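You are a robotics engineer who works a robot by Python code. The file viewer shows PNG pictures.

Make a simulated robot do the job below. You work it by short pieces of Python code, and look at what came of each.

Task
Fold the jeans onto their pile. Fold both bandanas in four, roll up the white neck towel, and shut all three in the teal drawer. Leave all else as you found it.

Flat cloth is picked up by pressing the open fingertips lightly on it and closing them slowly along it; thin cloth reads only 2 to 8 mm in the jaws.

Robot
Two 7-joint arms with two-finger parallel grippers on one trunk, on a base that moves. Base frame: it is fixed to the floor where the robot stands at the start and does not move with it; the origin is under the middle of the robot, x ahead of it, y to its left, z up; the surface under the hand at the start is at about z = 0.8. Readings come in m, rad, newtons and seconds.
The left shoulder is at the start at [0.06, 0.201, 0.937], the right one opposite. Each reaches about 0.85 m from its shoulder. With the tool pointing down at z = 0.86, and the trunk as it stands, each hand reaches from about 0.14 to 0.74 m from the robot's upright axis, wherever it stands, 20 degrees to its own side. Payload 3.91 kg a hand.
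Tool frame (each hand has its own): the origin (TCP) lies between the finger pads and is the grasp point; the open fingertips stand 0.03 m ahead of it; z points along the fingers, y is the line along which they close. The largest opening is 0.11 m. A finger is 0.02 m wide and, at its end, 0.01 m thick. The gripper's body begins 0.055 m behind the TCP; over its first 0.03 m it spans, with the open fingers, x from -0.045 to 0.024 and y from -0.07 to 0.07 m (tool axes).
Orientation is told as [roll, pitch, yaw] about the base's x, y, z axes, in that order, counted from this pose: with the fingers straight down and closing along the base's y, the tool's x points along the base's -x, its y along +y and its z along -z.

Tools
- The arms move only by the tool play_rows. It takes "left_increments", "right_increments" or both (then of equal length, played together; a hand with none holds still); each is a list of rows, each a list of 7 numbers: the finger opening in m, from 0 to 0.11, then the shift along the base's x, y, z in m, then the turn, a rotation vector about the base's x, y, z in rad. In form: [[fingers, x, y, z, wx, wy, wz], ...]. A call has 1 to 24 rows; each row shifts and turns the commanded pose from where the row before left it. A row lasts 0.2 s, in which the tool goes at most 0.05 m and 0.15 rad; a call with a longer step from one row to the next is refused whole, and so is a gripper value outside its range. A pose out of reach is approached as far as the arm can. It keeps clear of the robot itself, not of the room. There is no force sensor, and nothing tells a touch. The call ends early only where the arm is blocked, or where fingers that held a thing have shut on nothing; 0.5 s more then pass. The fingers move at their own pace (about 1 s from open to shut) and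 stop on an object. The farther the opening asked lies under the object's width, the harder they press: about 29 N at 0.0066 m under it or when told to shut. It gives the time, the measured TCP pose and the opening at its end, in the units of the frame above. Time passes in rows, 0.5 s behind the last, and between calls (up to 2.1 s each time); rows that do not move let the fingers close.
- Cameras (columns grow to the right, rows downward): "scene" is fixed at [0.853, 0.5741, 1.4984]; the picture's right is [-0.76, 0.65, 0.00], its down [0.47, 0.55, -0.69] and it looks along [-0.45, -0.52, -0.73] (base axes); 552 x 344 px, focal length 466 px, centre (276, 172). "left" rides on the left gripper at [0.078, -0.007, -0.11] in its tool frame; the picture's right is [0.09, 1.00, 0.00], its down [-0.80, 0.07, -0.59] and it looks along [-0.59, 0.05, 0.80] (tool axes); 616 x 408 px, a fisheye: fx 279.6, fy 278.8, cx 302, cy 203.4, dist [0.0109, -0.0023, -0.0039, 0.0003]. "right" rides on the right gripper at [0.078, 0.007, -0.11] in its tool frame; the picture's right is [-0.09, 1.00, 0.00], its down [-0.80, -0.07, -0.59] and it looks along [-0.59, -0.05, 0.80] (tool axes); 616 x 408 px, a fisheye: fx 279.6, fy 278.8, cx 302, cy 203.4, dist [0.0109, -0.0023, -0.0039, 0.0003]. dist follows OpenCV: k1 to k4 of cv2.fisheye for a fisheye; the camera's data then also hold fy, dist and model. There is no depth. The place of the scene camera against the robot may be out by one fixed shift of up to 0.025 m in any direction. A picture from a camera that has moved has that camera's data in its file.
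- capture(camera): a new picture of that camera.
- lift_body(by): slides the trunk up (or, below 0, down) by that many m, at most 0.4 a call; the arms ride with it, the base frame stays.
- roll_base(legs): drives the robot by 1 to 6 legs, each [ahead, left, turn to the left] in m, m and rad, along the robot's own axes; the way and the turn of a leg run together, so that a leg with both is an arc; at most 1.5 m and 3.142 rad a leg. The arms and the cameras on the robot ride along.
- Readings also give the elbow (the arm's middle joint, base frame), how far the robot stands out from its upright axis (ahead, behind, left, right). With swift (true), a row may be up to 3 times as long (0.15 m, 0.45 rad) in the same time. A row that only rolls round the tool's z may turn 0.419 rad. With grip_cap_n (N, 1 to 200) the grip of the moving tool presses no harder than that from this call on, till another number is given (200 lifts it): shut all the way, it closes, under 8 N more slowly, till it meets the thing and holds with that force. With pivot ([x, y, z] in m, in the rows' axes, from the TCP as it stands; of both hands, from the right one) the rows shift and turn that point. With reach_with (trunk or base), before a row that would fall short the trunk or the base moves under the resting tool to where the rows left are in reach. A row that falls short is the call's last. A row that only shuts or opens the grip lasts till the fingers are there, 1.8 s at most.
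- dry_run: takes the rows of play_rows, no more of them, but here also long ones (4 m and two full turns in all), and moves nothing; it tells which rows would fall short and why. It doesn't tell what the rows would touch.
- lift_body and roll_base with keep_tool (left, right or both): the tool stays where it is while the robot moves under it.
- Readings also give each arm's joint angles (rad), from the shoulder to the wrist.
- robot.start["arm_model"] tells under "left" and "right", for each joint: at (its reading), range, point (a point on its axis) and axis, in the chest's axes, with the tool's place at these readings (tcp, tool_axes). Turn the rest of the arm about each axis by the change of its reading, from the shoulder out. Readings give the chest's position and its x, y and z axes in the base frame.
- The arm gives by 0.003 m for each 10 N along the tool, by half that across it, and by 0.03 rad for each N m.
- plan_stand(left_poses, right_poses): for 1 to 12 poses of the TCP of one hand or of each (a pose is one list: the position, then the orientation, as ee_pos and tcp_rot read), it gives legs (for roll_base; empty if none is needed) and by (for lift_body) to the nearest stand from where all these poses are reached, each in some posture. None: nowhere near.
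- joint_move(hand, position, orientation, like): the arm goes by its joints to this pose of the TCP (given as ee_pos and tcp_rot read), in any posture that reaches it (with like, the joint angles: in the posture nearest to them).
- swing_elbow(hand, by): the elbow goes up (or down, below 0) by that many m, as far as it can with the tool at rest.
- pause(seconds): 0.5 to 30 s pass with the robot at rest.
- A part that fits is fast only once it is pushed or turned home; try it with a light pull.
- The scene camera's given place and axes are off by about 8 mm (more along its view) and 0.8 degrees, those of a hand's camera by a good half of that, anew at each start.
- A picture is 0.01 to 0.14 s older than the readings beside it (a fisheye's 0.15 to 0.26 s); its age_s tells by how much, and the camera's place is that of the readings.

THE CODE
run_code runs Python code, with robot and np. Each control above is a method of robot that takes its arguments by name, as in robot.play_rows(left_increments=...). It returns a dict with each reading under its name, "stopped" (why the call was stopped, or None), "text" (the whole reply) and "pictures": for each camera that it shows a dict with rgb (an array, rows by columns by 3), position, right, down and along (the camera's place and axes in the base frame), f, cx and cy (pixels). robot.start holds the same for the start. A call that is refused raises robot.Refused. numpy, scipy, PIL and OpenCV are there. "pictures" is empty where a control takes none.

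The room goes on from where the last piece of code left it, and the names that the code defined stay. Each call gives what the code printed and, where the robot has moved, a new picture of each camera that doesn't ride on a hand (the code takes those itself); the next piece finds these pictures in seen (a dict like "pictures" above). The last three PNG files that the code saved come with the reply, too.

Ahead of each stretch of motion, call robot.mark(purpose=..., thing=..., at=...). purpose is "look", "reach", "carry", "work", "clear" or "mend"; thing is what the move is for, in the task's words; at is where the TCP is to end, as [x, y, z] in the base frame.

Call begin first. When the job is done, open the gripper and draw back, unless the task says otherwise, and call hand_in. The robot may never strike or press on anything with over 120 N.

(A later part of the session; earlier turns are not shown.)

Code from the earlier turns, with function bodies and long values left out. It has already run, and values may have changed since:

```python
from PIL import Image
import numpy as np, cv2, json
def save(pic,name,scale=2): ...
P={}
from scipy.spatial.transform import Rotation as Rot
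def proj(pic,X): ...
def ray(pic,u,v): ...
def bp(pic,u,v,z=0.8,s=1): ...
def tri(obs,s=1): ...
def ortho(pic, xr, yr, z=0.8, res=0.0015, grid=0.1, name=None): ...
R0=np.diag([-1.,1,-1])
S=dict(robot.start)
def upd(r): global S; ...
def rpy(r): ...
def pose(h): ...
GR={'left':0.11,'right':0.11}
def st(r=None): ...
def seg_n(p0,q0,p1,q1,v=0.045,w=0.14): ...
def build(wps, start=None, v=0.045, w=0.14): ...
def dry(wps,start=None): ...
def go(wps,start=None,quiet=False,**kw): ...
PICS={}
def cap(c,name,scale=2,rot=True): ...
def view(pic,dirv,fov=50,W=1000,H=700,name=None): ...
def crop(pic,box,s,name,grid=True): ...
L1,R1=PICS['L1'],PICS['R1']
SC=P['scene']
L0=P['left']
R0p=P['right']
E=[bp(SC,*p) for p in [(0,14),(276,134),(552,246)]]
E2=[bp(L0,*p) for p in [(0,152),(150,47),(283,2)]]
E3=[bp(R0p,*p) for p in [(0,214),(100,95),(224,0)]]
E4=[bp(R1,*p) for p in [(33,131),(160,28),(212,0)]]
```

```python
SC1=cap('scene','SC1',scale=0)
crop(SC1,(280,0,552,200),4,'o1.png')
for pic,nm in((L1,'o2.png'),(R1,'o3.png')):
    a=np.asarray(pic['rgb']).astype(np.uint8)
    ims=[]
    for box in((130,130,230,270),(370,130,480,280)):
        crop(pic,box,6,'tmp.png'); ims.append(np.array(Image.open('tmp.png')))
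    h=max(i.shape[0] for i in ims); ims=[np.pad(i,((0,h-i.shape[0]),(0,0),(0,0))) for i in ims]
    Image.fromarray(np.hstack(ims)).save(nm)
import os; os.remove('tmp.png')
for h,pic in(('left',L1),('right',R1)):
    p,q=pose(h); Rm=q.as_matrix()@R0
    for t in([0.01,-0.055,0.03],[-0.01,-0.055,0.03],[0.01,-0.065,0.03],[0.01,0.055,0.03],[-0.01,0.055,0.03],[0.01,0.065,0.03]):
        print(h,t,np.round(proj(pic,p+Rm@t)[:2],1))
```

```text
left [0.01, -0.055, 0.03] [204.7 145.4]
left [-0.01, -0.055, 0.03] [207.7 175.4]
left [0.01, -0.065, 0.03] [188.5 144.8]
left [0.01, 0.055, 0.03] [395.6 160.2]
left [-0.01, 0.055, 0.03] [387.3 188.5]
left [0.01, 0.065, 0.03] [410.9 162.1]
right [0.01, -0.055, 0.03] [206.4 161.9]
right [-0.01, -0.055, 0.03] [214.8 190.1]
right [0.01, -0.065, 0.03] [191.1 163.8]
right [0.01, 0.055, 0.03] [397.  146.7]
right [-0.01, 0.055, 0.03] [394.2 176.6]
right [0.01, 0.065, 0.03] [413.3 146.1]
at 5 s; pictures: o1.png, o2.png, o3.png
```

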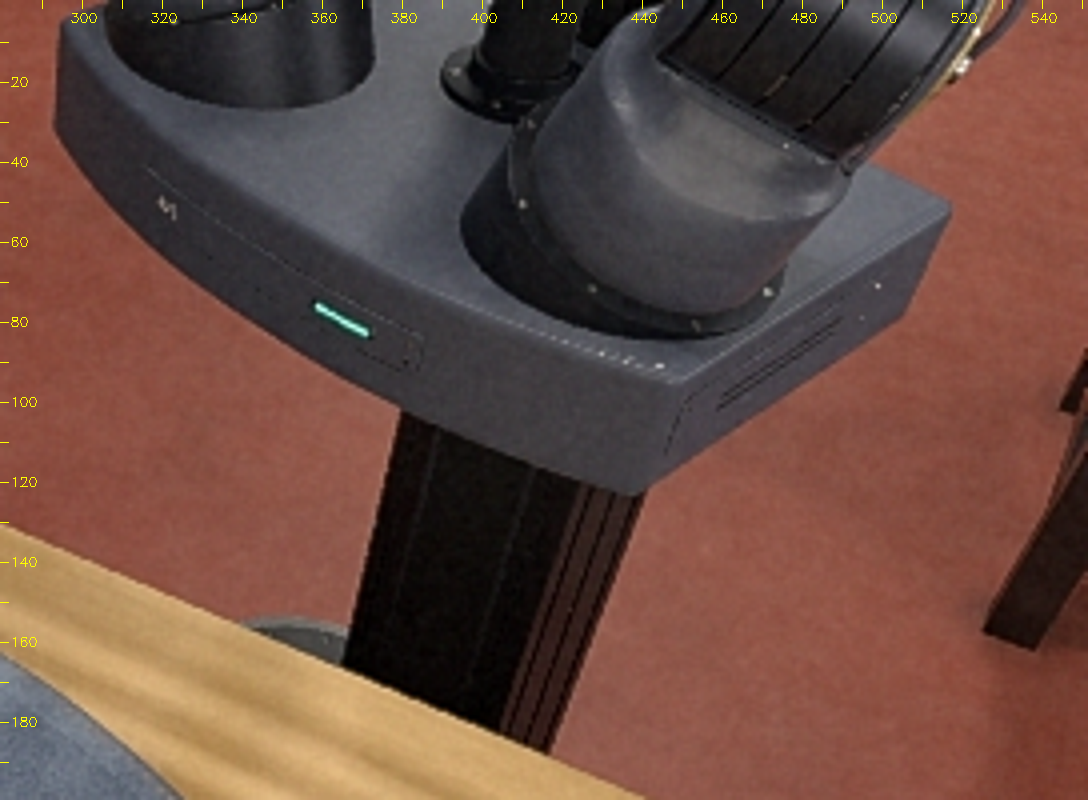

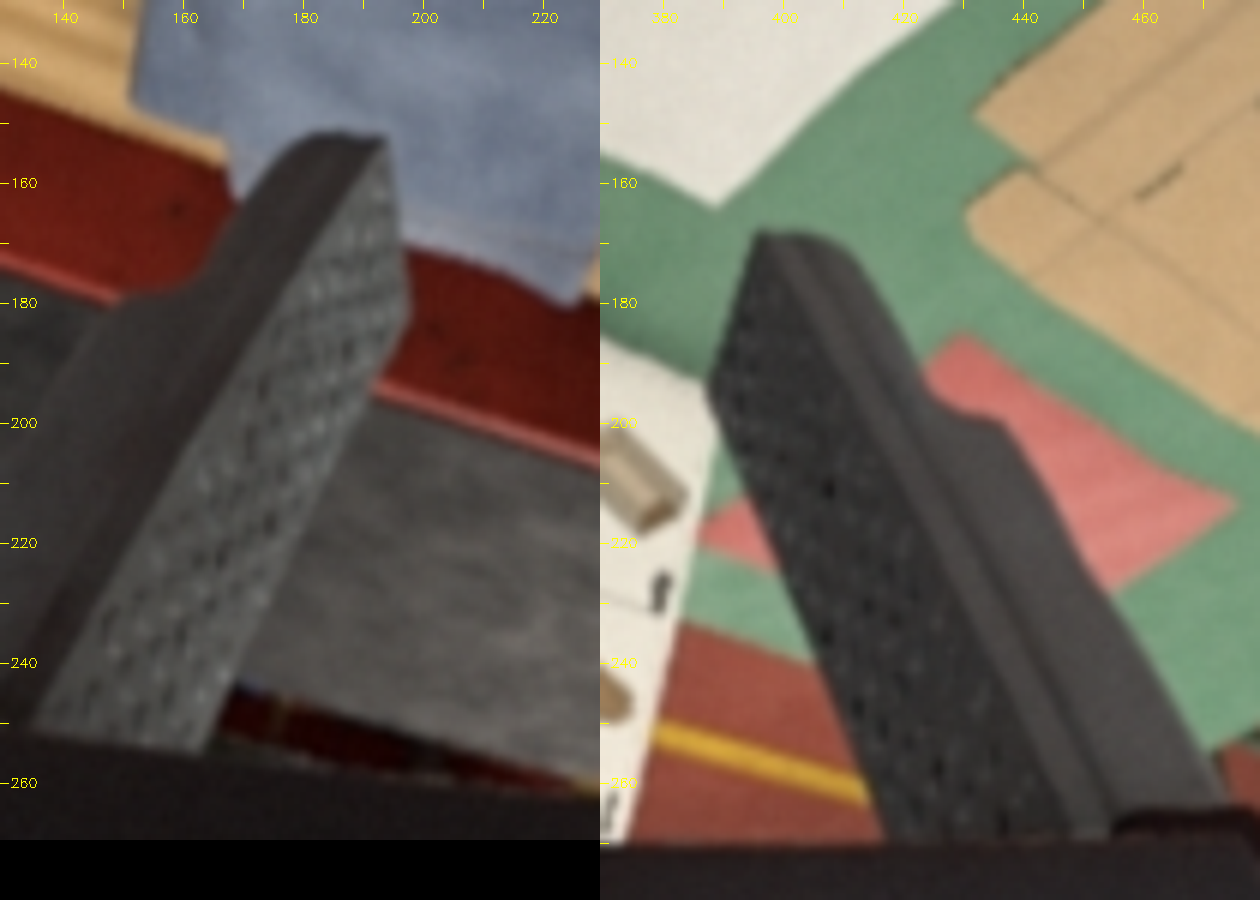

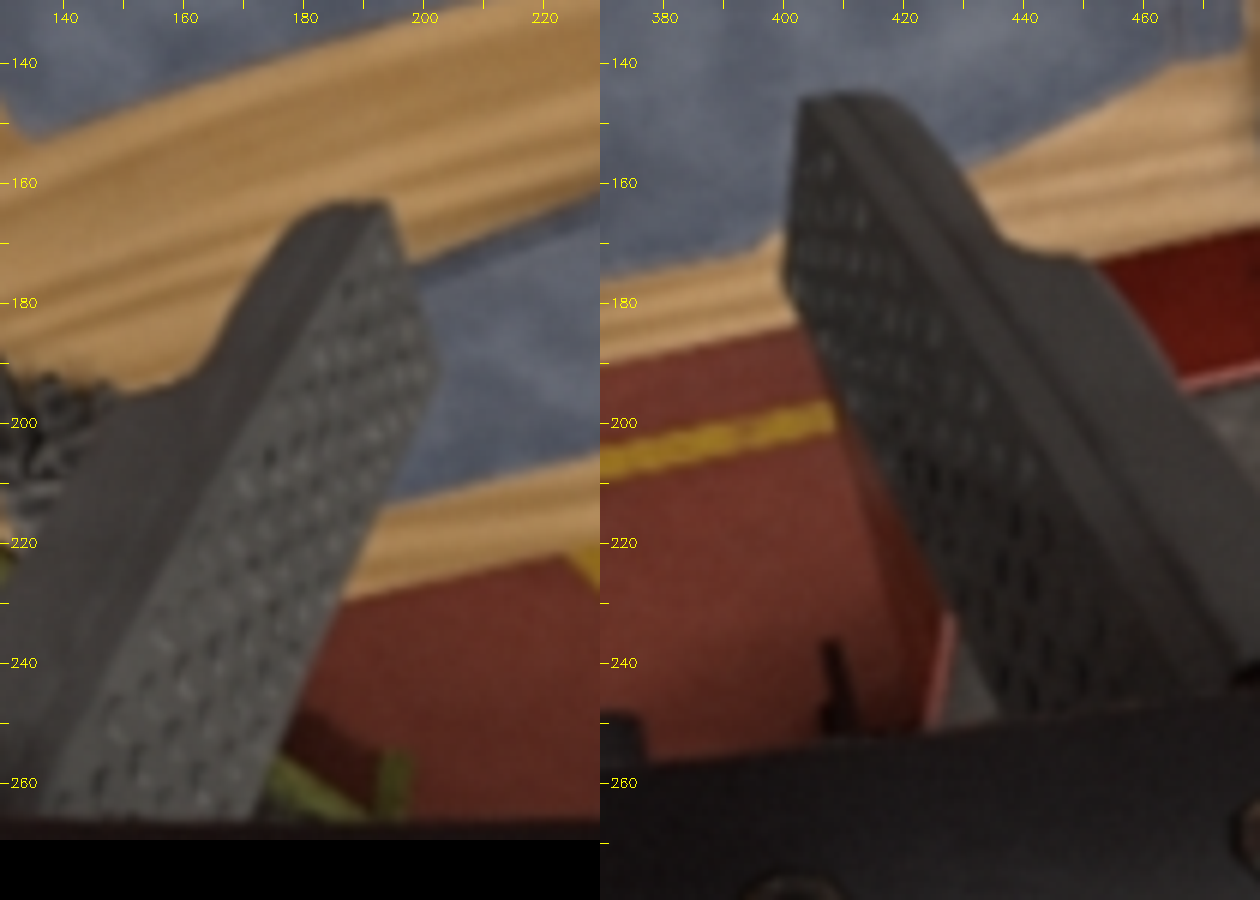

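```python
from scipy.optimize import least_squares
for n,p_,c in(('SC',SC,'scene'),('SC1',SC1,'scene'),('L0',L0,'left'),('R0',R0p,'right'),('L1',L1,'left'),('R1',R1,'right')):
    p_['cam']=c; PICS[n]=p_
CAL={c:np.zeros(6) for c in('scene','left','right')}
def corr(pic,cal=None):
    c=(cal or CAL)[pic['cam']]; raw=pic.get('raw',pic)
    M=np.stack([raw['right'],raw['down'],raw['along']],1)
    U,_,Vt=np.linalg.svd(M); M=U@Vt
    M2=M@Rot.from_rotvec(c[3:]).as_matrix()
    o=dict(raw); o['raw']=raw; o['position']=raw['position']+M@c[:3]; o['right'],o['down'],o['along']=M2.T
    return o
OBS=[
 [('SC',470,221.3),('L0',291.3,25.8)],
 [('SC',366,233.5),('R0',530,81.5),('R1',489,16)],
 [('SC',347.5,225),('R0',501,85),('R1',475,15)],
 [('SC',281,303.3),('L1',140,42),('R1',465,87)],
 [('SC',180,248.5),('L1',74.5,24),('R1',392,101)],
 [('SC',262.3,148.3),('L0',46.3,169.3),('R0',243.3,88.3)],
 [('SC',15.8,45.8),('R0',11.5,268),('R1',99.8,114.3)],
 [('SC',347,263),('L0',218.5,215.5),('L1',173,4),('R1',487,45),('R0',527,143)],
 [('L1',269.5,85),('R1',560.5,74.5)],
 [('L1',151.5,146),('R1',483.5,161.5)],
 [('L1',226,181),('R1',538.5,157)],
 [('R1',498,167.5),('R0',540,313)],
 [('L1',148,113.5),('R1',476,138)],
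 [('L1',324.3,128.5),('L0',504.8,229)],
 [('L1',389,164),('L0',584.3,205.5)],
 [('L1',418,29),('L0',540,21)],
 [('L1',287.3,150.3),('R1',569,110.5)],
 [('L1',253,187),('R1',548.5,151)],
]
FING={'left':[(193.5,152),(198,181),(395.5,168),(387,194)],'right':[(193.5,163),(203,190),(403,146),(400,177.5)]}
TOOLP={'left':('L1',*pose('left')),'right':('R1',*pose('right'))}
def ba(OBS,zpri={}):
    X0=[tri([(corr(PICS[n]),u,v) for n,u,v in o])[0] for o in OBS]
    def res(x):
        cal={'scene':x[0:6],'left':x[6:12],'right':x[12:18]}; hg,tz,hw=x[18:21]; X=x[21:].reshape(-1,3); r=[]
        cp={}
        for i,o in enumerate(OBS):
            for n,u,v in o:
                if n not in cp: cp[n]=corr(PICS[n],cal)
                a,b,_=proj(cp[n],X[i]); r+=[(a-u)/1.0,(b-v)/1.0]
            if i in zpri: r.append((X[i][2]-zpri[i][0])/zpri[i][1])
        for h in FING:
            n,p,q=TOOLP[h]; Rm=q.as_matrix()@R0; c=corr(PICS[n],cal)
            for t,(u,v) in zip(([hw,-hg,tz],[-hw,-hg,tz],[hw,hg,tz],[-hw,hg,tz]),FING[h]):
                a,b,_=proj(c,p+Rm@t); r+=[(a-u)/1.0,(b-v)/1.0]
        r+=list(cal['scene']/[.015,.015,.02,.012,.012,.012])
        for h in('left','right'): r+=list(cal[h]/[.004,.004,.007,.007,.007,.007])
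        r+=[(hg-0.056)/0.0015,(tz-0.03)/0.001,(hw-0.0095)/0.001]
        return np.array(r)
    s=least_squares(res,np.r_[CAL['scene'],CAL['left'],CAL['right'],0.056,0.03,0.0095,np.ravel(X0)],loss='soft_l1',x_scale=0.01)
    x=s.x; CAL.update(scene=x[0:6],left=x[6:12],right=x[12:18])
    print('rms',np.sqrt(np.mean(s.fun**2)),'max',np.abs(s.fun).max()); print({k:np.round(v,4).tolist() for k,v in CAL.items()},x[18:21])
    return x[21:].reshape(-1,3)
np.set_printoptions(precision=4,suppress=True,linewidth=160)
X=ba(OBS); print(X)
```

```text
rms 0.5806500112243038 max 2.660661765177235
{'scene': [-0.0152, -0.0077, -0.0097, -0.0135, 0.0077, -0.0224], 'left': [-0.0, -0.0044, 0.0038, -0.0032, 0.0186, -0.0022], 'right': [0.0012, -0.0013, 0.0108, 0.0002, 0.0054, -0.0006]} [0.0567 0.0297 0.0094]
[[ 0.2303  0.4046  0.8024]
 [ 0.4107  0.3023  0.8125]
 [ 0.4203  0.2652  0.8071]
 [ 0.6193  0.3069  0.8082]
 [ 0.6894  0.1103  0.8036]
 [ 0.4199  0.0077  0.8087]
 [ 0.688  -0.7008  0.8103]
 [ 0.4845  0.322   0.8117]
 [ 0.4806  0.6124  0.8373]
 [ 0.8741  0.4968  0.8363]
 [ 0.8178  0.7496  0.847 ]
 [ 0.8826  0.5672  0.8499]
 [ 0.795   0.4328  0.8104]
 [ 0.4796  0.8165  0.8057]
 [ 0.404   1.0536  0.8083]
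 [ 0.1348  0.7155  0.8044]
 [ 0.6102  0.8094  0.8078]
 [ 0.8188  0.8581  0.8032]]
at 5 s; pictures: none, as the robot has not moved
```

```python
C=lambda n: corr(PICS[n])
E=[bp(C('SC'),*p) for p in [(0,14),(276,131),(390,178),(552,246)]]+[bp(C('L0'),*p) for p in [(0,152),(150,47),(283,2)]]+[bp(C('R0'),*p) for p in [(0,214),(100,95),(224,0)]]+[bp(C('R1'),*p) for p in [(33,131),(160,28),(212,0)]]
E=np.array(E); k=np.polyfit(E[:,1],E[:,0],1); TH=np.arctan(-k[0]); print(np.degrees(TH),k[1]*np.cos(TH),E[:,0]-np.polyval(k,E[:,1]))
RT=Rot.from_euler('z',TH)
def W(u,v,z): return RT.apply([u,v,z])
def T(p): return RT.inv().apply(p)
def tpic(pic):
    o=dict(pic)
    for k in('position','right','down','along'): o[k]=T(pic[k])
    return o
def TC(n): return tpic(C(n))
ortho(TC('R1'),(0.25,1.15),(-1.3,0.6),z=0.806,res=0.0014,name='o1.png')
ortho(TC('SC'),(0.25,1.15),(-1.3,0.6),z=0.806,res=0.0014,name='o2.png')
ortho(TC('L1'),(0.25,1.15),(-0.4,0.7),z=0.83,res=0.001,name='o3.png')
print(np.array([T(x) for x in X]))
# column: plan-view bearing of its edges from the scene camera
c=C('SC1')
for px in((380,102),(365,165),(426,122),(403,183),(441,122),(416,188)):
    d=ray(c,*px); o=c['position']; print(px,'y at x=0.05,0,-0.05',[round(o[1]+d[1]/d[0]*(x-o[0]),3) for x in(0.1,0.05,0,-0.05,-0.1)])
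print(tri([(c,450,95)]+[(dict(C('SC'),position=C('SC')['position']+[0,0,0.18]),426,160)]), tri([(c,438,123)]+[(dict(C('SC'),position=C('SC')['position']+[0,0,0.18]),419,180)]))
```

```text
18.869914641888197 0.32065929973688134 [ 0.0096  0.0077  0.0035  0.0016 -0.0027 -0.003   0.0004 -0.0008  0.0033 -0.0016 -0.0013 -0.0075 -0.0091]
[[ 0.3488  0.3084  0.8024]
 [ 0.4864  0.1532  0.8125]
 [ 0.4835  0.115   0.8071]
 [ 0.6853  0.0901  0.8082]
 [ 0.688  -0.1186  0.8036]
 [ 0.3998 -0.1286  0.8087]
 [ 0.4243 -0.8857  0.8103]
 [ 0.5626  0.148   0.8117]
 [ 0.6528  0.4241  0.8373]
 [ 0.9878  0.1874  0.8363]
 [ 1.0163  0.4448  0.847 ]
 [ 1.0186  0.2512  0.8499]
 [ 0.8922  0.1524  0.8104]
 [ 0.7179  0.6175  0.8057]
 [ 0.723   0.8663  0.8083]
 [ 0.359   0.6334  0.8044]
 [ 0.8392  0.5686  0.8078]
 [ 1.0523  0.5472  0.8032]]
(380, 102) y at x=0.05,0,-0.05 [np.float64(0.061), np.float64(0.028), np.float64(-0.005), np.float64(-0.038), np.float64(-0.071)]
(365, 165) y at x=0.05,0,-0.05 [np.float64(0.06), np.float64(0.027), np.float64(-0.006), np.float64(-0.039), np.float64(-0.072)]
(426, 122) y at x=0.05,0,-0.05 [np.float64(0.189), np.float64(0.165), np.float64(0.14), np.float64(0.116), np.float64(0.091)]
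(403, 183) y at x=0.05,0,-0.05 [np.float64(0.184), np.float64(0.159), np.float64(0.134), np.float64(0.109), np.float64(0.084)]
(441, 122) y at x=0.05,0,-0.05 [np.float64(0.222), np.float64(0.2), np.float64(0.177), np.float64(0.155), np.float64(0.133)]
(416, 188) y at x=0.05,0,-0.05 [np.float64(0.221), np.float64(0.199), np.float64(0.176), np.float64(0.154), np.float64(0.131)]
(array([0.1391, 0.2378, 0.9567]), [7.67083830292006e-05, 7.670838302920602e-05]) (array([0.1127, 0.2246, 0.8608]), [0.002077908083335493, 0.0020779080833355904])
at 5 s; pictures: o1.png, o2.png, o3.png
```

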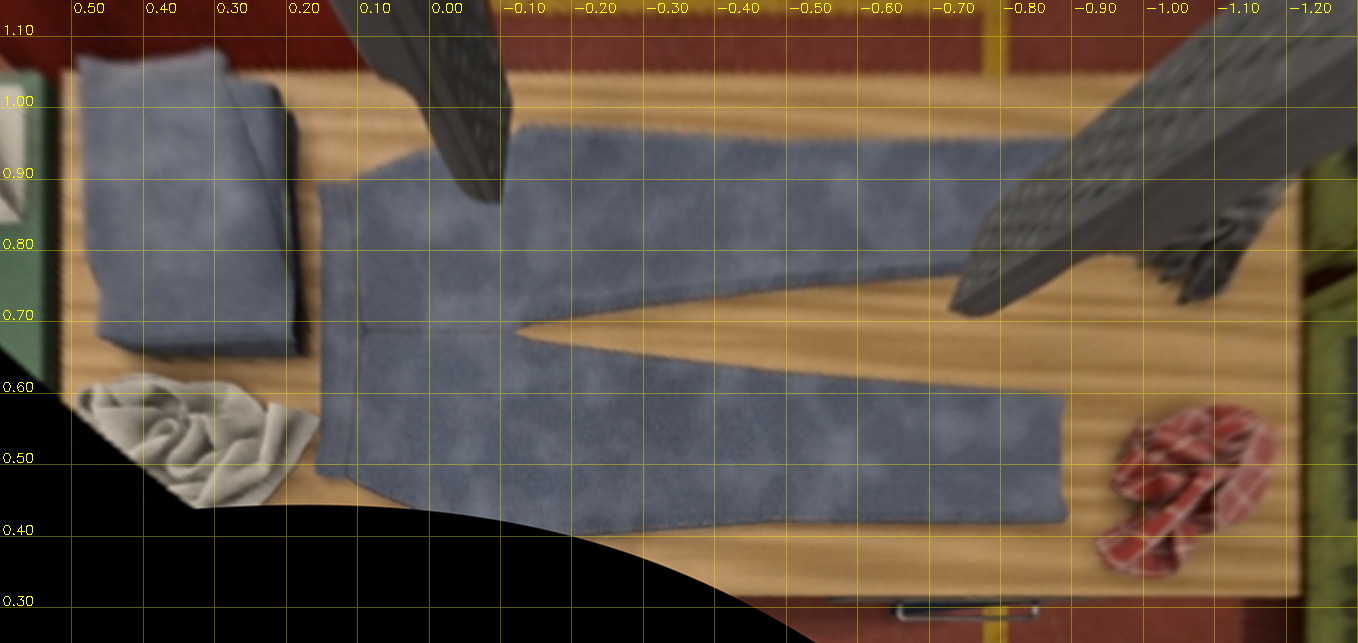

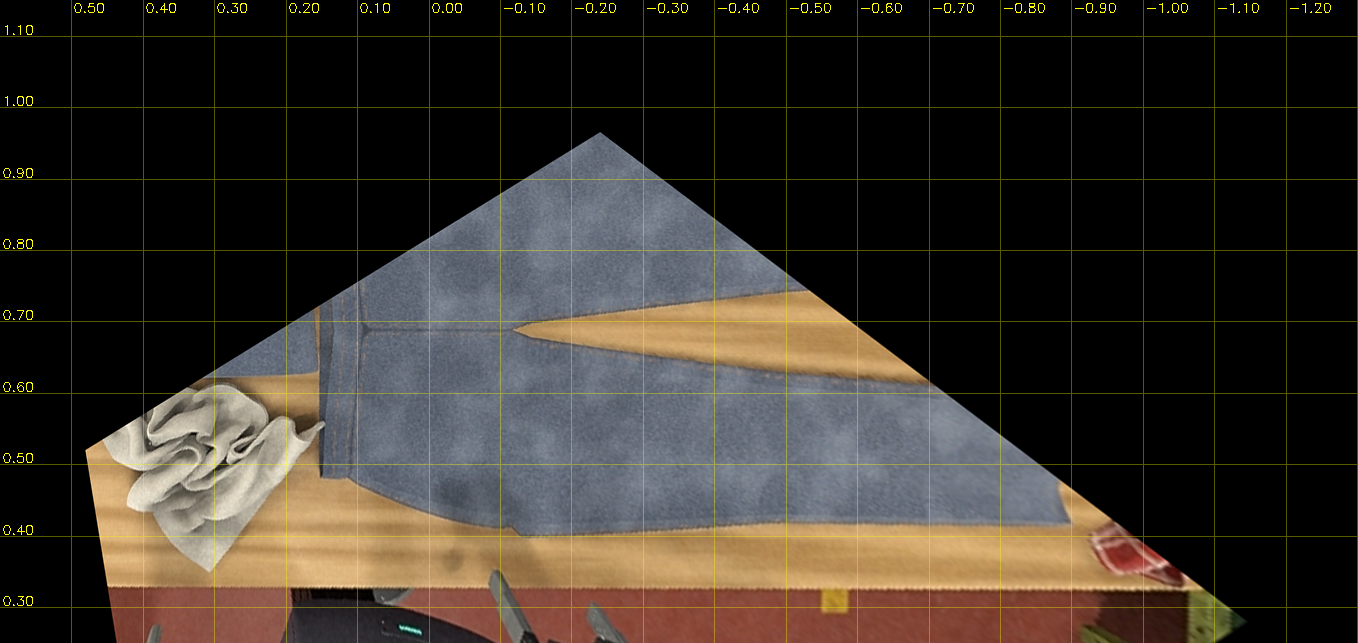

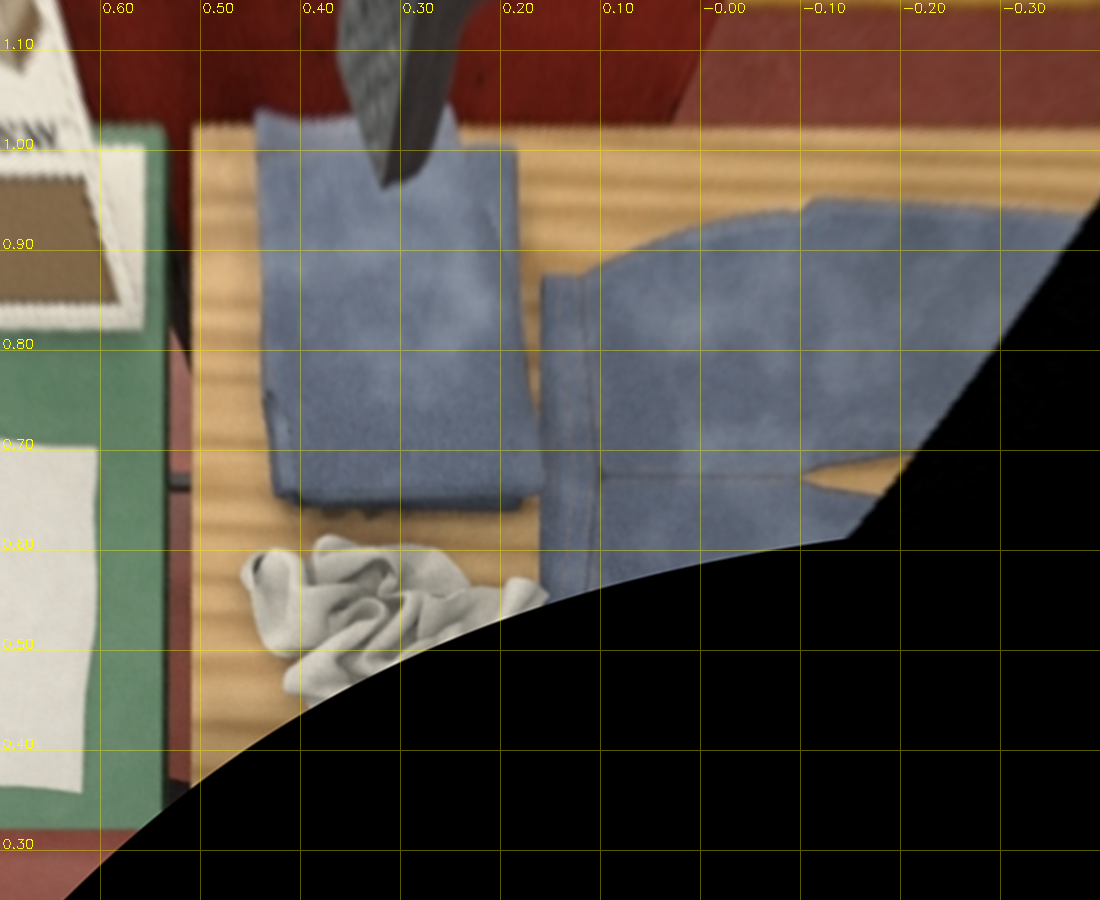

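```python
def cap(c,name,scale=2):
    p=robot.capture(camera=c)['pictures'][c]; p['cam']=c; PICS[name]=p
    if scale: save(p,name+'.png',scale)
    return p
preL=([0.31,0.425,0.99],rpy([0,0,-np.pi/2]),0.045)
preR=([0.28,-0.425,0.99],rpy([0,0,np.pi/2]),0.045)
r=dry([dict(left=preL,right=preR)])
if 'every row is in reach' in r['text']:
    robot.mark(purpose="reach",thing="jeans",at=preR[0])
    go([dict(left=preL,right=preR,ramp=True)])
    cap('right','R2'); cap('left','L2')
```

```text
every row is in reach
t 10.0 stopped None base [-0.0022, 0.0007, 0.0] chest z 1.1168
  left [0.3104, 0.4262, 0.9896] [0.0, -0.007, -1.571] w 0.0449 q [0.276, 0.183, -0.405, 2.023, -0.288, 0.752, -2.047] el [0.12, 0.331, 1.423]
  right [0.2813, -0.4236, 0.9903] [-0.002, -0.005, 1.574] w 0.0451 q [0.176, 0.12, -0.555, 2.105, -0.291, 0.723, -2.096] el [0.1, -0.323, 1.43]
at 10 s; pictures: scene, R2.png, L2.png
```

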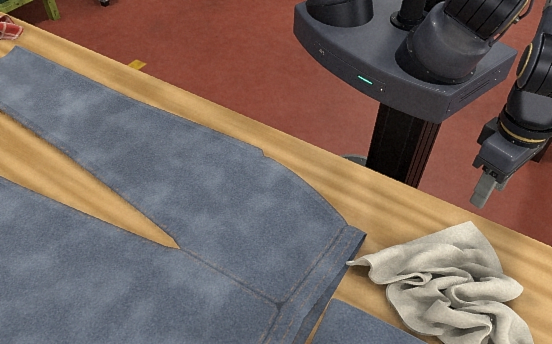

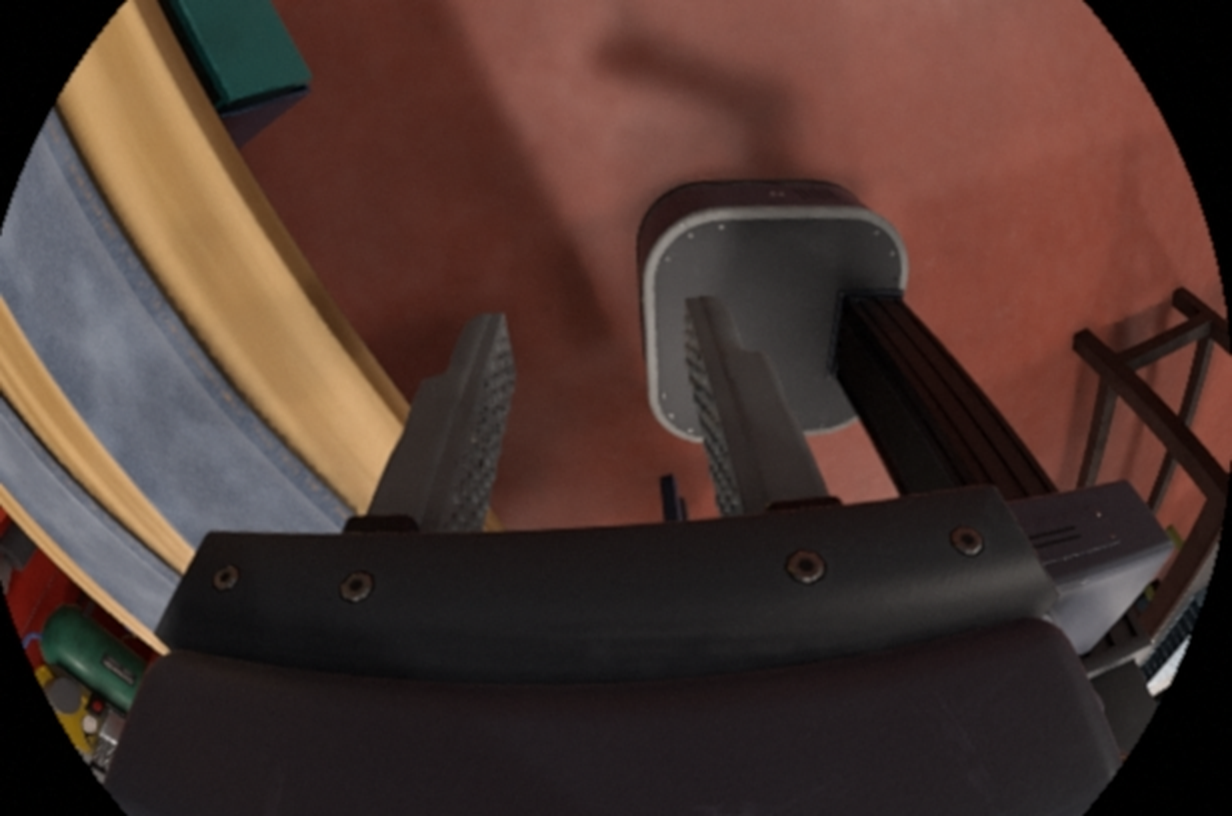

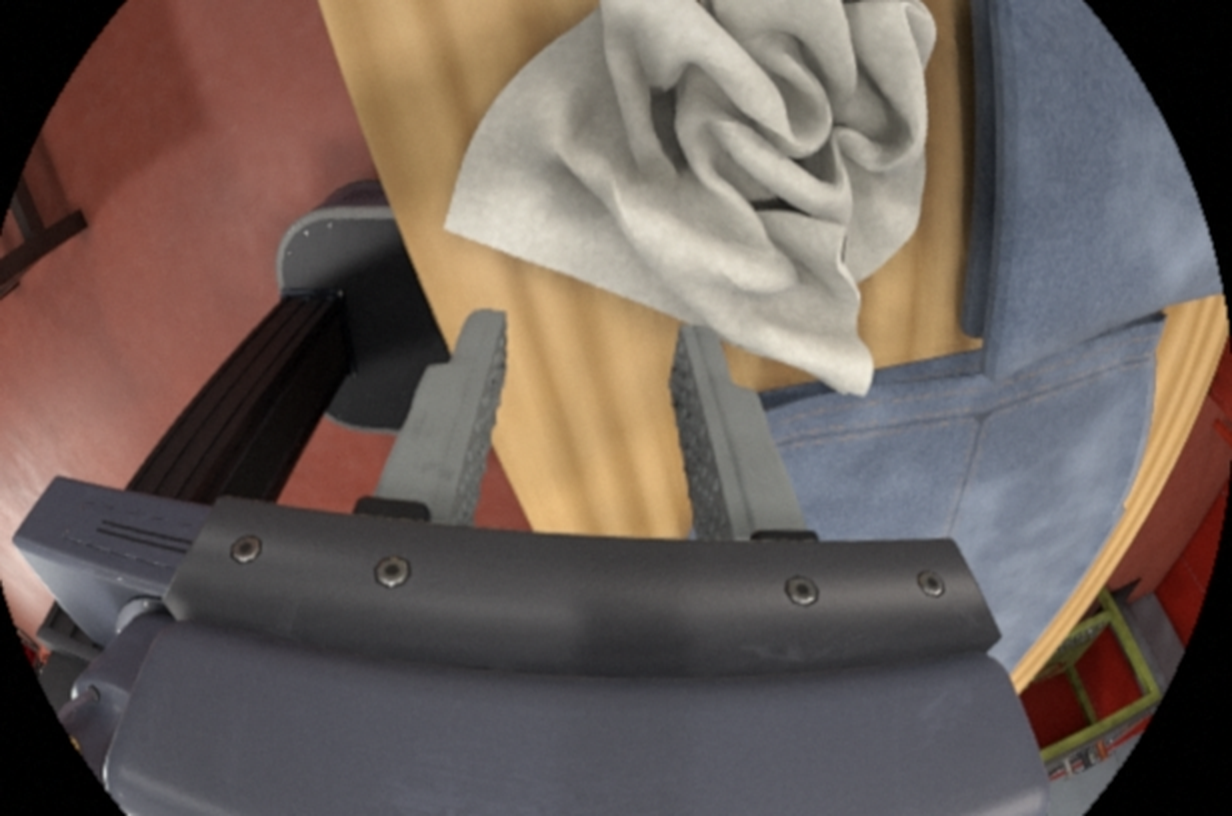

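```python
print('rack feet',T(bp(C('R2'),540,172,0)),T(bp(C('R2'),590,147,0)),T(bp(C('L2'),42,110,0)), 'table leg',T(bp(C('R2'),333,240,0)))
def base_uv():
    x,y,h=S['robot x, y, heading']; p=T([x,y,0]); return np.array([p[0],p[1],h-TH])
def leg_to(u,v,dh=0.0):
    x,y,h=S['robot x, y, heading']; t=W(u,v,0); d=Rot.from_euler('z',-h).apply([t[0]-x,t[1]-y,0])[:2]; a=TH+dh-h
    if abs(a)>1e-4:
        V=np.array([[np.sin(a),-(1-np.cos(a))],[1-np.cos(a),np.sin(a)]])/a; d=np.linalg.solve(V,d)
    return [float(d[0]),float(d[1]),float(a)]
def tp(h):
    p,q=pose(h); return T(p),(RT.inv()*q).as_euler('xyz')
def st(r=None):
    r=r or S
    print('t',r['time'],'stopped',r.get('stopped'),'base uv',base_uv(),'chest z',r['chest position'][2])
    for h in('left','right'): print(' ',h,*tp(h),'w',r[h+'_width'],'q',r[h+'_joint angles'],'el',T(r[h+'_elbow']).round(2))
leg=leg_to(0.16,-0.375); print(leg)
robot.mark(purpose="reach",thing="jeans",at=W(0.44,-0.80,0.99).tolist())
r=upd(robot.roll_base(legs=[leg])); st()
cap('left','L3'); cap('right','R3')
```

```text
rack feet [-0.9512  0.5385  0.    ] [-1.4572  0.5154  0.    ] [-0.9186  0.507   0.    ] table leg [0.3662 0.489  0.    ]
[0.2223676221932657, -0.34631285288620606, 0.32934214007123574]
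t 12.7 stopped None base uv [ 0.1655 -0.3747  0.0037] chest z 1.1168
  left [0.4716 0.0519 0.9896] [-0.002  -0.005  -1.5633] w 0.0449 q [0.274, 0.182, -0.407, 2.028, -0.293, 0.75, -2.042] el [ 0.28 -0.04  1.42]
  right [ 0.4487 -0.7983  0.9907] [-0.003  -0.004   1.5817] w 0.0451 q [0.178, 0.119, -0.557, 2.105, -0.291, 0.721, -2.098] el [ 0.27 -0.7   1.43]
at 13 s; pictures: scene, L3.png, R3.png
```

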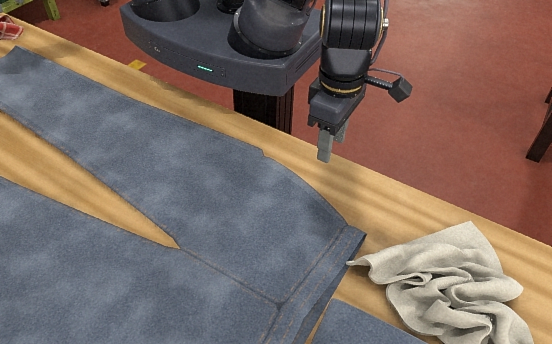

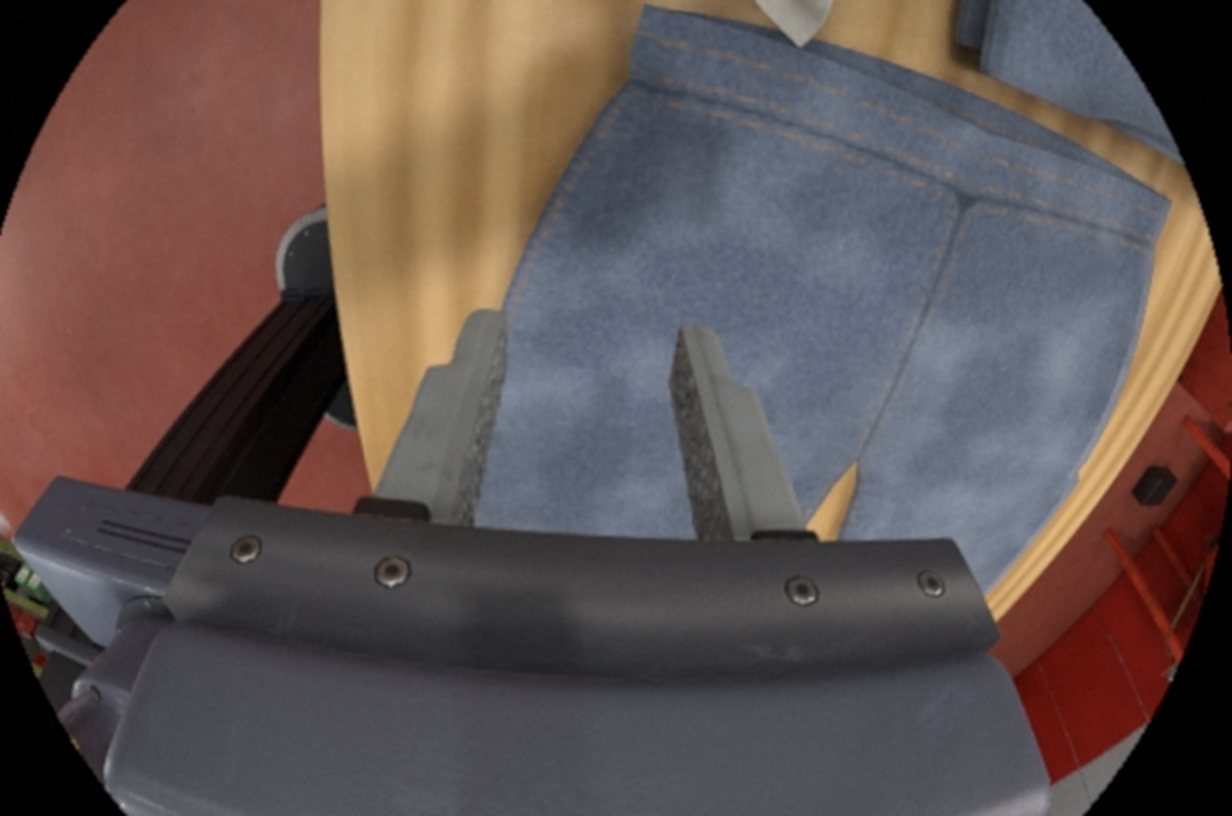

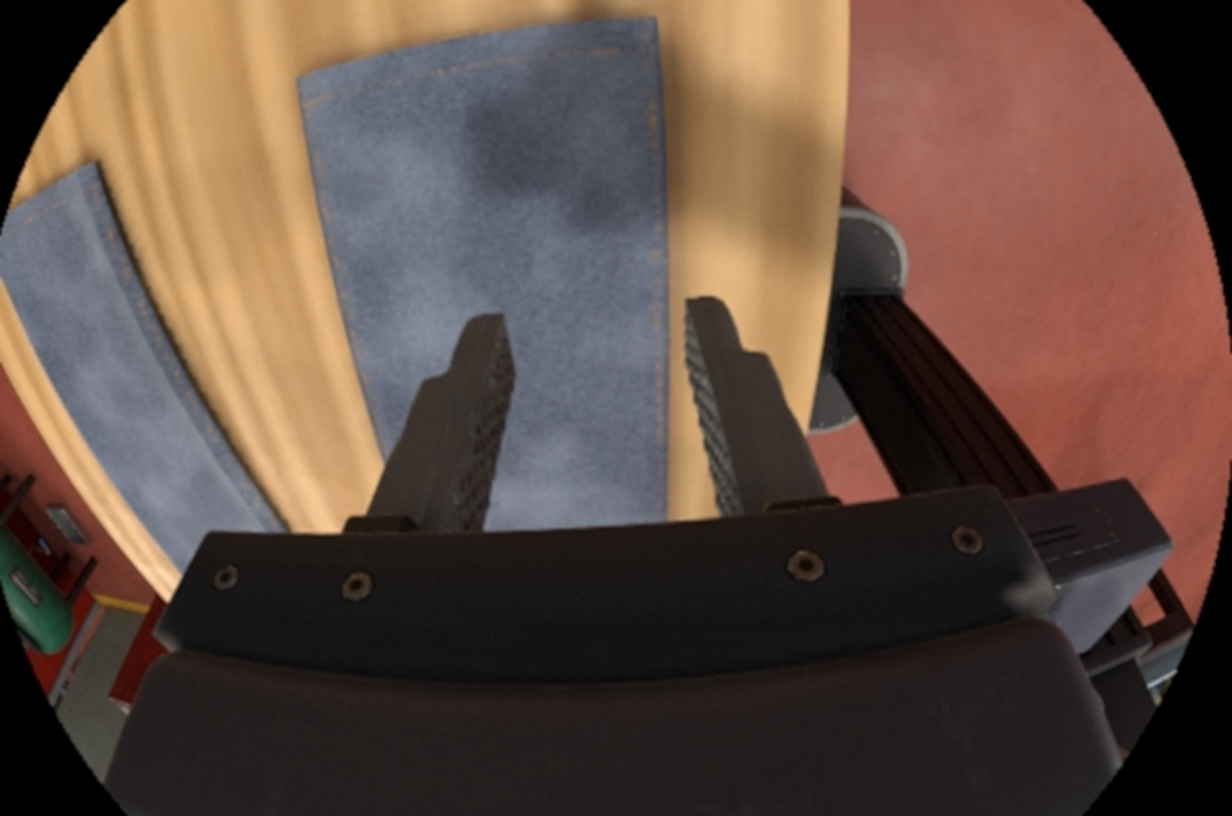

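```python
OBS[0]+=[('L2',222.3,114.3)]
OBS[1]+=[('L3',322,2.3)]
OBS[2]+=[('L3',314.3,39.8)]
OBS[3]+=[('L3',482.8,100.3),('L2',490.8,207.3)]
OBS[4]+=[('L3',428.3,230.8)]
OBS[6]+=[('R3',328.3,8.3)]
OBS[7]+=[('L3',399.8,23.3),('L2',432.8,197.3)]
OBS[12]+=[('L3',585.3,100.3)]
OBS+=[[('R3',148.8,38.3),('R1',136.3,152.8)]]
X=ba(OBS); print(np.array([T(x) for x in X]))
def ortho2(names,xr,yr,z,res,name,grid=0.05):
    ims=[ortho(TC(n),xr_,yr_,z=z,res=res,grid=grid) for n,xr_,yr_ in zip(names,xr,yr)]
    h=max(i.shape[0] for i in ims); ims=[np.pad(i,((0,h-i.shape[0]),(0,6),(0,0))) for i in ims]
    Image.fromarray(np.hstack(ims)).save(name)
ortho2(['L3','R3'],[(0.3,1.05)]*2,[(-0.25,0.25),(-0.95,-0.45)],0.806,0.0008,'o1.png')
```

```text
rms 1.094376968035121 max 10.575730563256172
{'scene': [-0.0175, -0.0019, -0.0096, -0.0058, 0.0124, -0.0212], 'left': [0.0009, -0.0049, 0.0044, -0.007, 0.0139, 0.0024], 'right': [0.0011, -0.0012, 0.0097, 0.0017, 0.0052, 0.0017]} [0.0568 0.0297 0.0095]
[[ 0.3497  0.3091  0.8063]
 [ 0.4854  0.1549  0.8132]
 [ 0.4827  0.1165  0.8075]
 [ 0.6858  0.0916  0.809 ]
 [ 0.6868 -0.1172  0.8048]
 [ 0.3986 -0.1277  0.8102]
 [ 0.4166 -0.8862  0.812 ]
 [ 0.5621  0.1484  0.8135]
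 [ 0.6532  0.4241  0.8402]
 [ 0.9852  0.1863  0.8395]
 [ 1.0137  0.4421  0.8515]
 [ 1.0176  0.2502  0.8513]
 [ 0.891   0.1527  0.8112]
 [ 0.7249  0.619   0.8023]
 [ 0.7327  0.8718  0.8037]
 [ 0.3626  0.6392  0.7978]
 [ 0.8384  0.5664  0.8123]
 [ 1.0495  0.5435  0.8089]
 [ 0.6025 -0.8868  0.8014]]
at 13 s; pictures: o1.png
```

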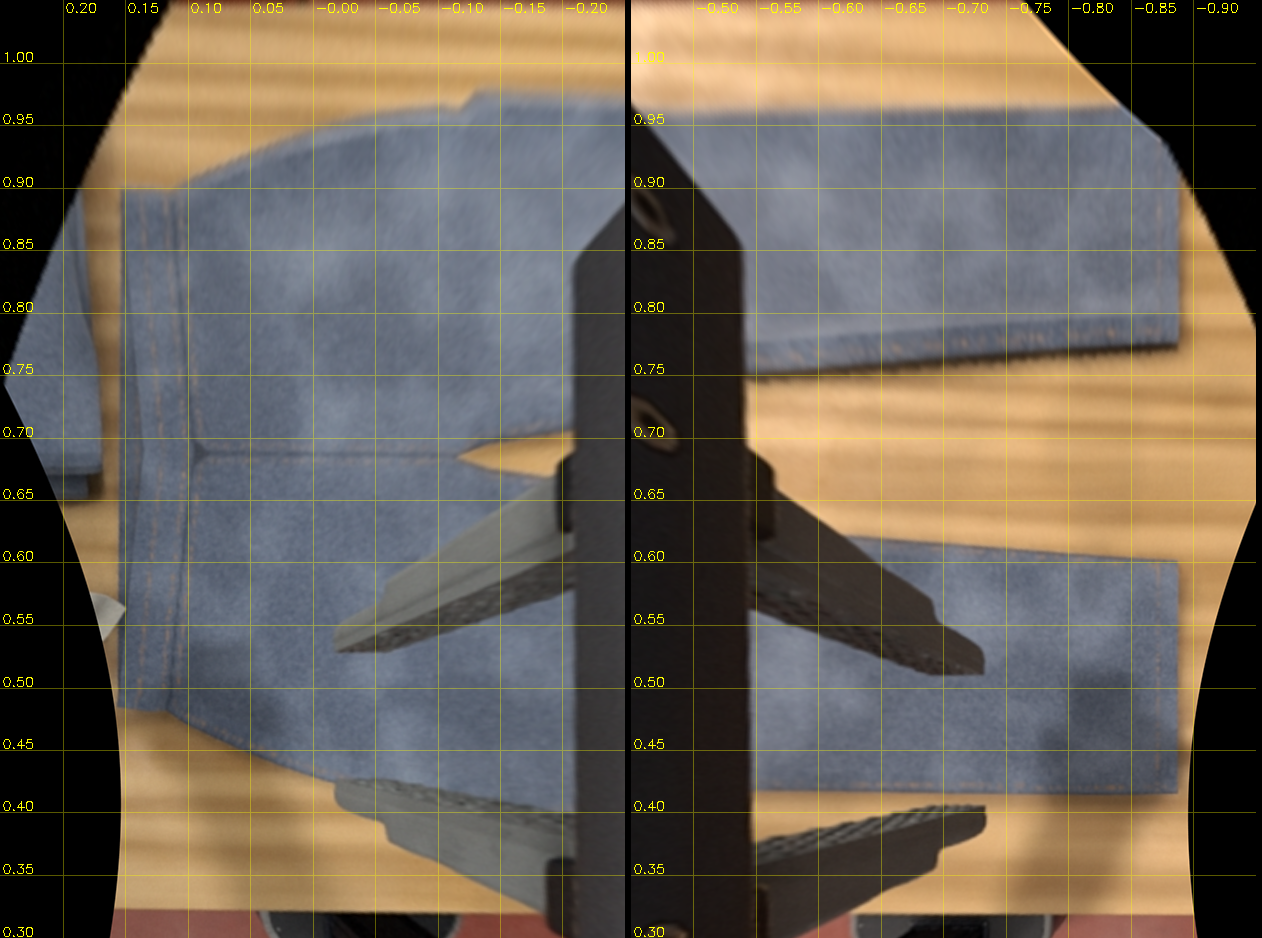

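```python
CMD={}
def sync(hs=('left','right')):
    for h in hs:
        p,q=pose(h); CMD[h]=[p,q,GR[h]]
def Q(yaw=0,pitch=0,roll=0):   # table frame, degrees; tilt about the tool's own axes first, then yaw
    return rpy(np.radians([roll,pitch,yaw]))
def conv(wps):
    out=[]
    for wp in wps:
        w=dict(wp)
        for h,k in(('left','L'),('right','R')):
            if k in w:
                t=w.pop(k)
                if t is None: continue
                t=list(t)+[None]*(3-len(t))
                w[h]=(None if t[0] is None else W(*t[0]),None if t[1] is None else RT*t[1],t[2])
        out.append(w)
    return out
def cm(h): return T(CMD[h][0]),RT.inv()*CMD[h][1]
def mv(wps,quiet=False,**kw):
    rows,cur=build(conv(wps),CMD)
    N=len(next(iter(rows.values()))); k=int(np.ceil(N/24)); sz=int(np.ceil(N/k))
    for i in range(0,N,sz):
        r=upd(robot.play_rows(**{h+'_increments':rows[h][i:i+sz] for h in rows},**kw))
        for h in rows: GR[h]=rows[h][i:i+sz][-1][0]
        if r['stopped'] or 'short' in r['text']:
            print('NOTE',r['text'][:700]); sync(); st(); return r
    for h in rows: CMD[h]=cur[h]
    if not quiet:
        st()
        for h in rows: print('  err',h,(T(pose(h)[0])-T(CMD[h][0]))*1000,'mm',round((pose(h)[1]*CMD[h][1].inv()).magnitude(),3))
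    return r
def dr(wps):
    rows,cur=build(conv(wps),CMD,v=10,w=3)
    N=len(next(iter(rows.values())))
    if N>24:
        rows,cur=build([{k:v for k,v in w.items() if k not in('n','v','w')} for w in conv(wps)],CMD,v=10,w=3)
    r=robot.dry_run(**{h+'_increments':rows[h][:24] for h in rows}); print(r['text']); return 'every row is in reach' in r['text']
def mark(purpose,thing,uvz): robot.mark(purpose=purpose,thing=thing,at=[float(a) for a in W(*uvz)])
def roll(legs,**kw):
    old={h:pose(h) for h in CMD}
    r=upd(robot.roll_base(legs=legs,**kw))
    for h in CMD:
        p,q=pose(h); dq=q*old[h][1].inv(); dq=Rot.from_euler('z',dq.as_euler('xyz')[2])
        CMD[h]=[p+dq.apply(CMD[h][0]-old[h][0]),dq*CMD[h][1],CMD[h][2]]
    if r['stopped']: print(r['text'])
    st(); return r
sync()
gl=np.array([0.477,0.05,0.836]); gr=np.array([0.447,-0.80,0.836])
mark("reach","jeans",gl)
mv([dict(L=(gl+[0,0,0.015],Q(-90)),R=(gr+[0,0,0.015],Q(90))),dict(L=(gl,),R=(gr,),n=3)])
cap('left','L4'); cap('right','R4')
```

```text
t 14.4 stopped None base uv [ 0.1656 -0.3748  0.0037] chest z 1.1168
  left [0.4773 0.0492 0.8358] [ 0.002  -0.002  -1.5723] w 0.0449 q [0.482, 0.634, -0.333, 2.025, -0.218, 0.278, -2.107] el [0.4  0.01 1.34]
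  right [ 0.4473 -0.8005  0.8354] [0.     0.     1.5717] w 0.0451 q [0.503, 0.606, -0.394, 2.112, -0.098, 0.206, -2.276] el [ 0.4  -0.76  1.35]
  err right [ 0.3432 -0.5028 -0.6   ] mm 0.001
  err left [ 0.2586 -0.8117 -0.2   ] mm 0.003
at 14 s; pictures: scene, L4.png, R4.png
```

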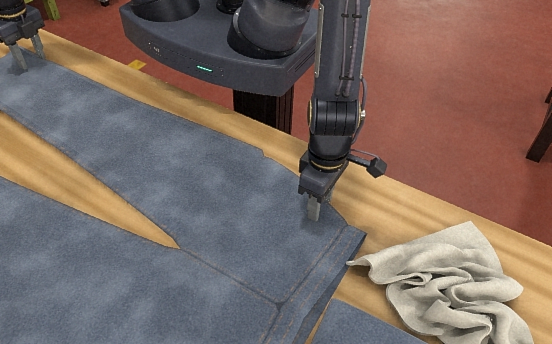

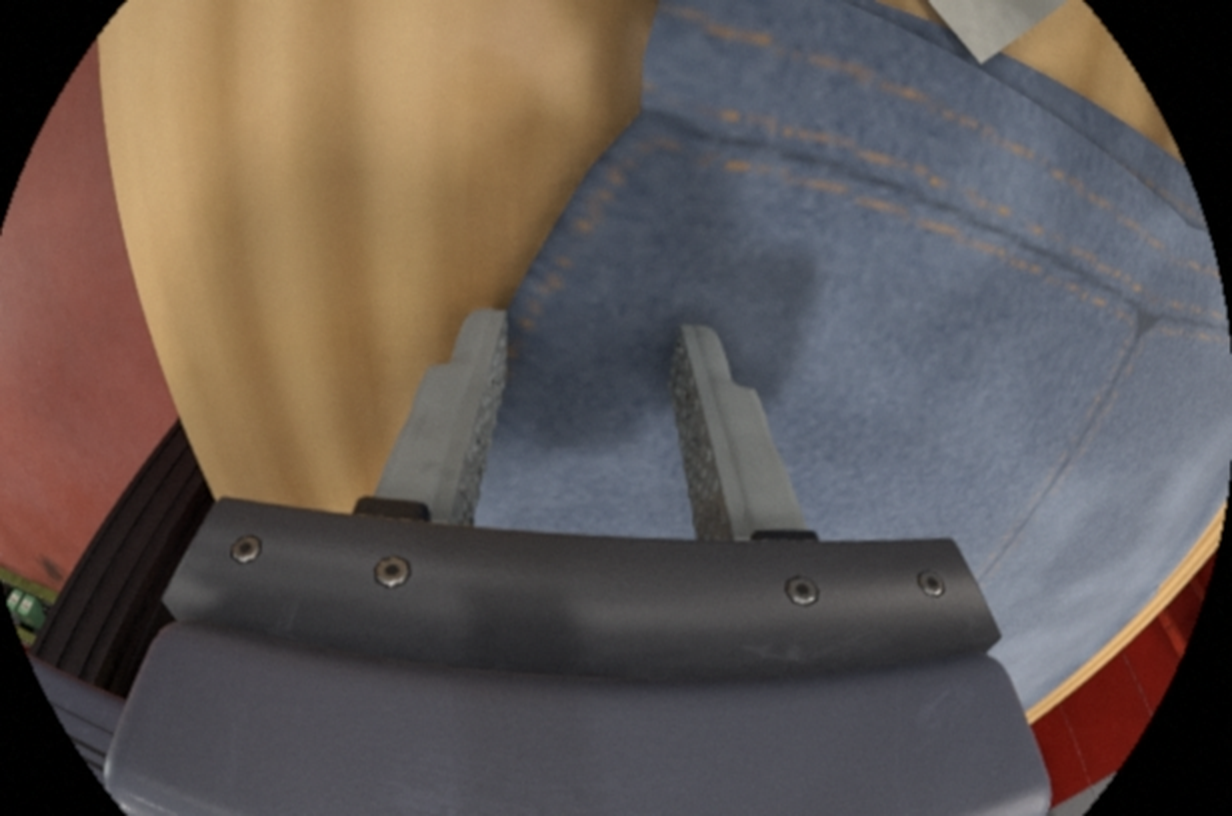

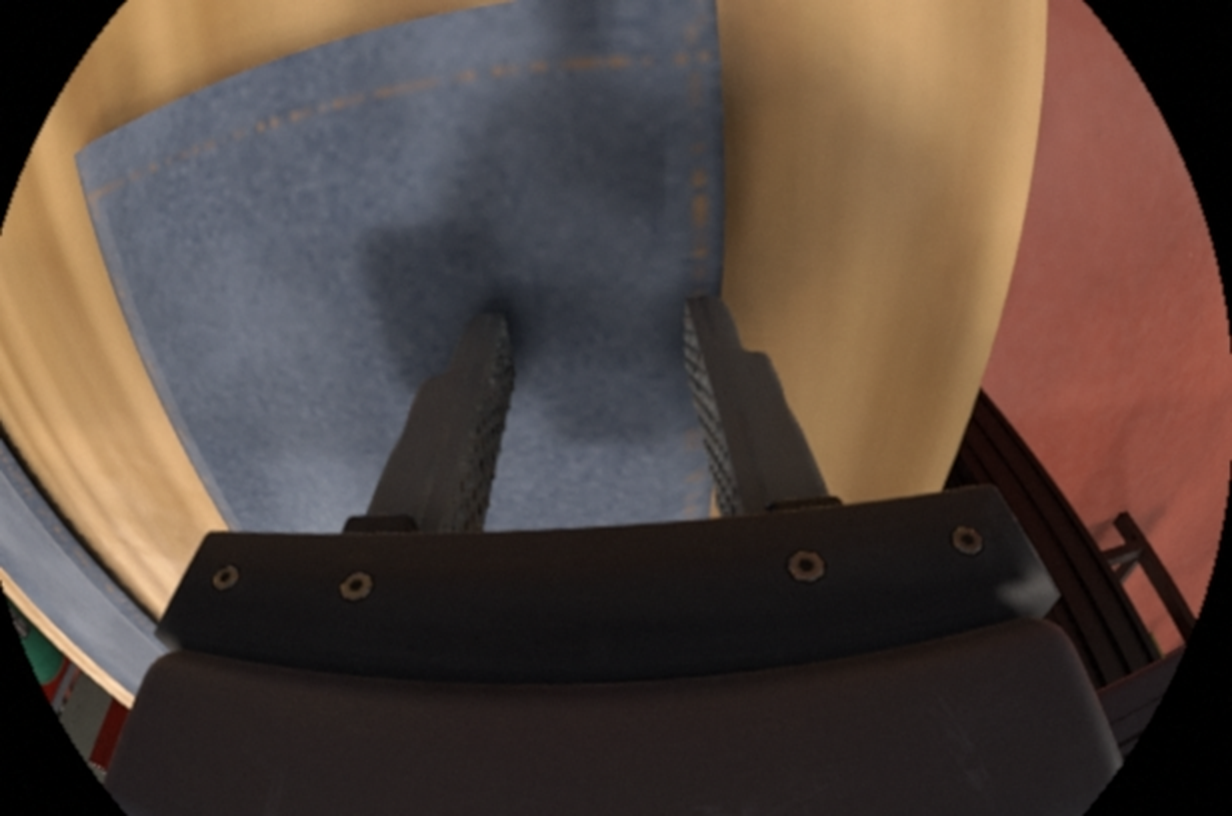

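```python
gl[2]=gr[2]=0.830
mv([dict(L=(gl,),R=(gr,),n=2)])
cap('left','L5',0); cap('right','R5',0)
def two(a,b,name='o1.png',box=(100,0,520,290),s=2):
    ims=[np.array(Image.fromarray(np.asarray(PICS[n]['rgb']).astype(np.uint8)).crop(box).resize((int((box[2]-box[0])*s),int((box[3]-box[1])*s)),Image.LANCZOS)) for n in(a,b)]
    Image.fromarray(np.hstack(ims)).save(name)
two('L5','R5')
```

```text
t 15.1 stopped None base uv [ 0.1656 -0.3748  0.0037] chest z 1.1173
  left [0.4776 0.0493 0.8326] [ 0.007  -0.002  -1.5743] w 0.0449 q [0.49, 0.644, -0.326, 2.021, -0.218, 0.267, -2.108] el [0.4  0.01 1.34]
  right [ 0.4474 -0.8006  0.8327] [-0.003   0.002   1.5717] w 0.0451 q [0.51, 0.616, -0.387, 2.108, -0.098, 0.194, -2.276] el [ 0.4  -0.76  1.34]
  err right [ 0.4055 -0.6298  2.7   ] mm 0.004
  err left [ 0.6072 -0.7194  2.6   ] mm 0.008
at 15 s; pictures: scene, o1.png
```

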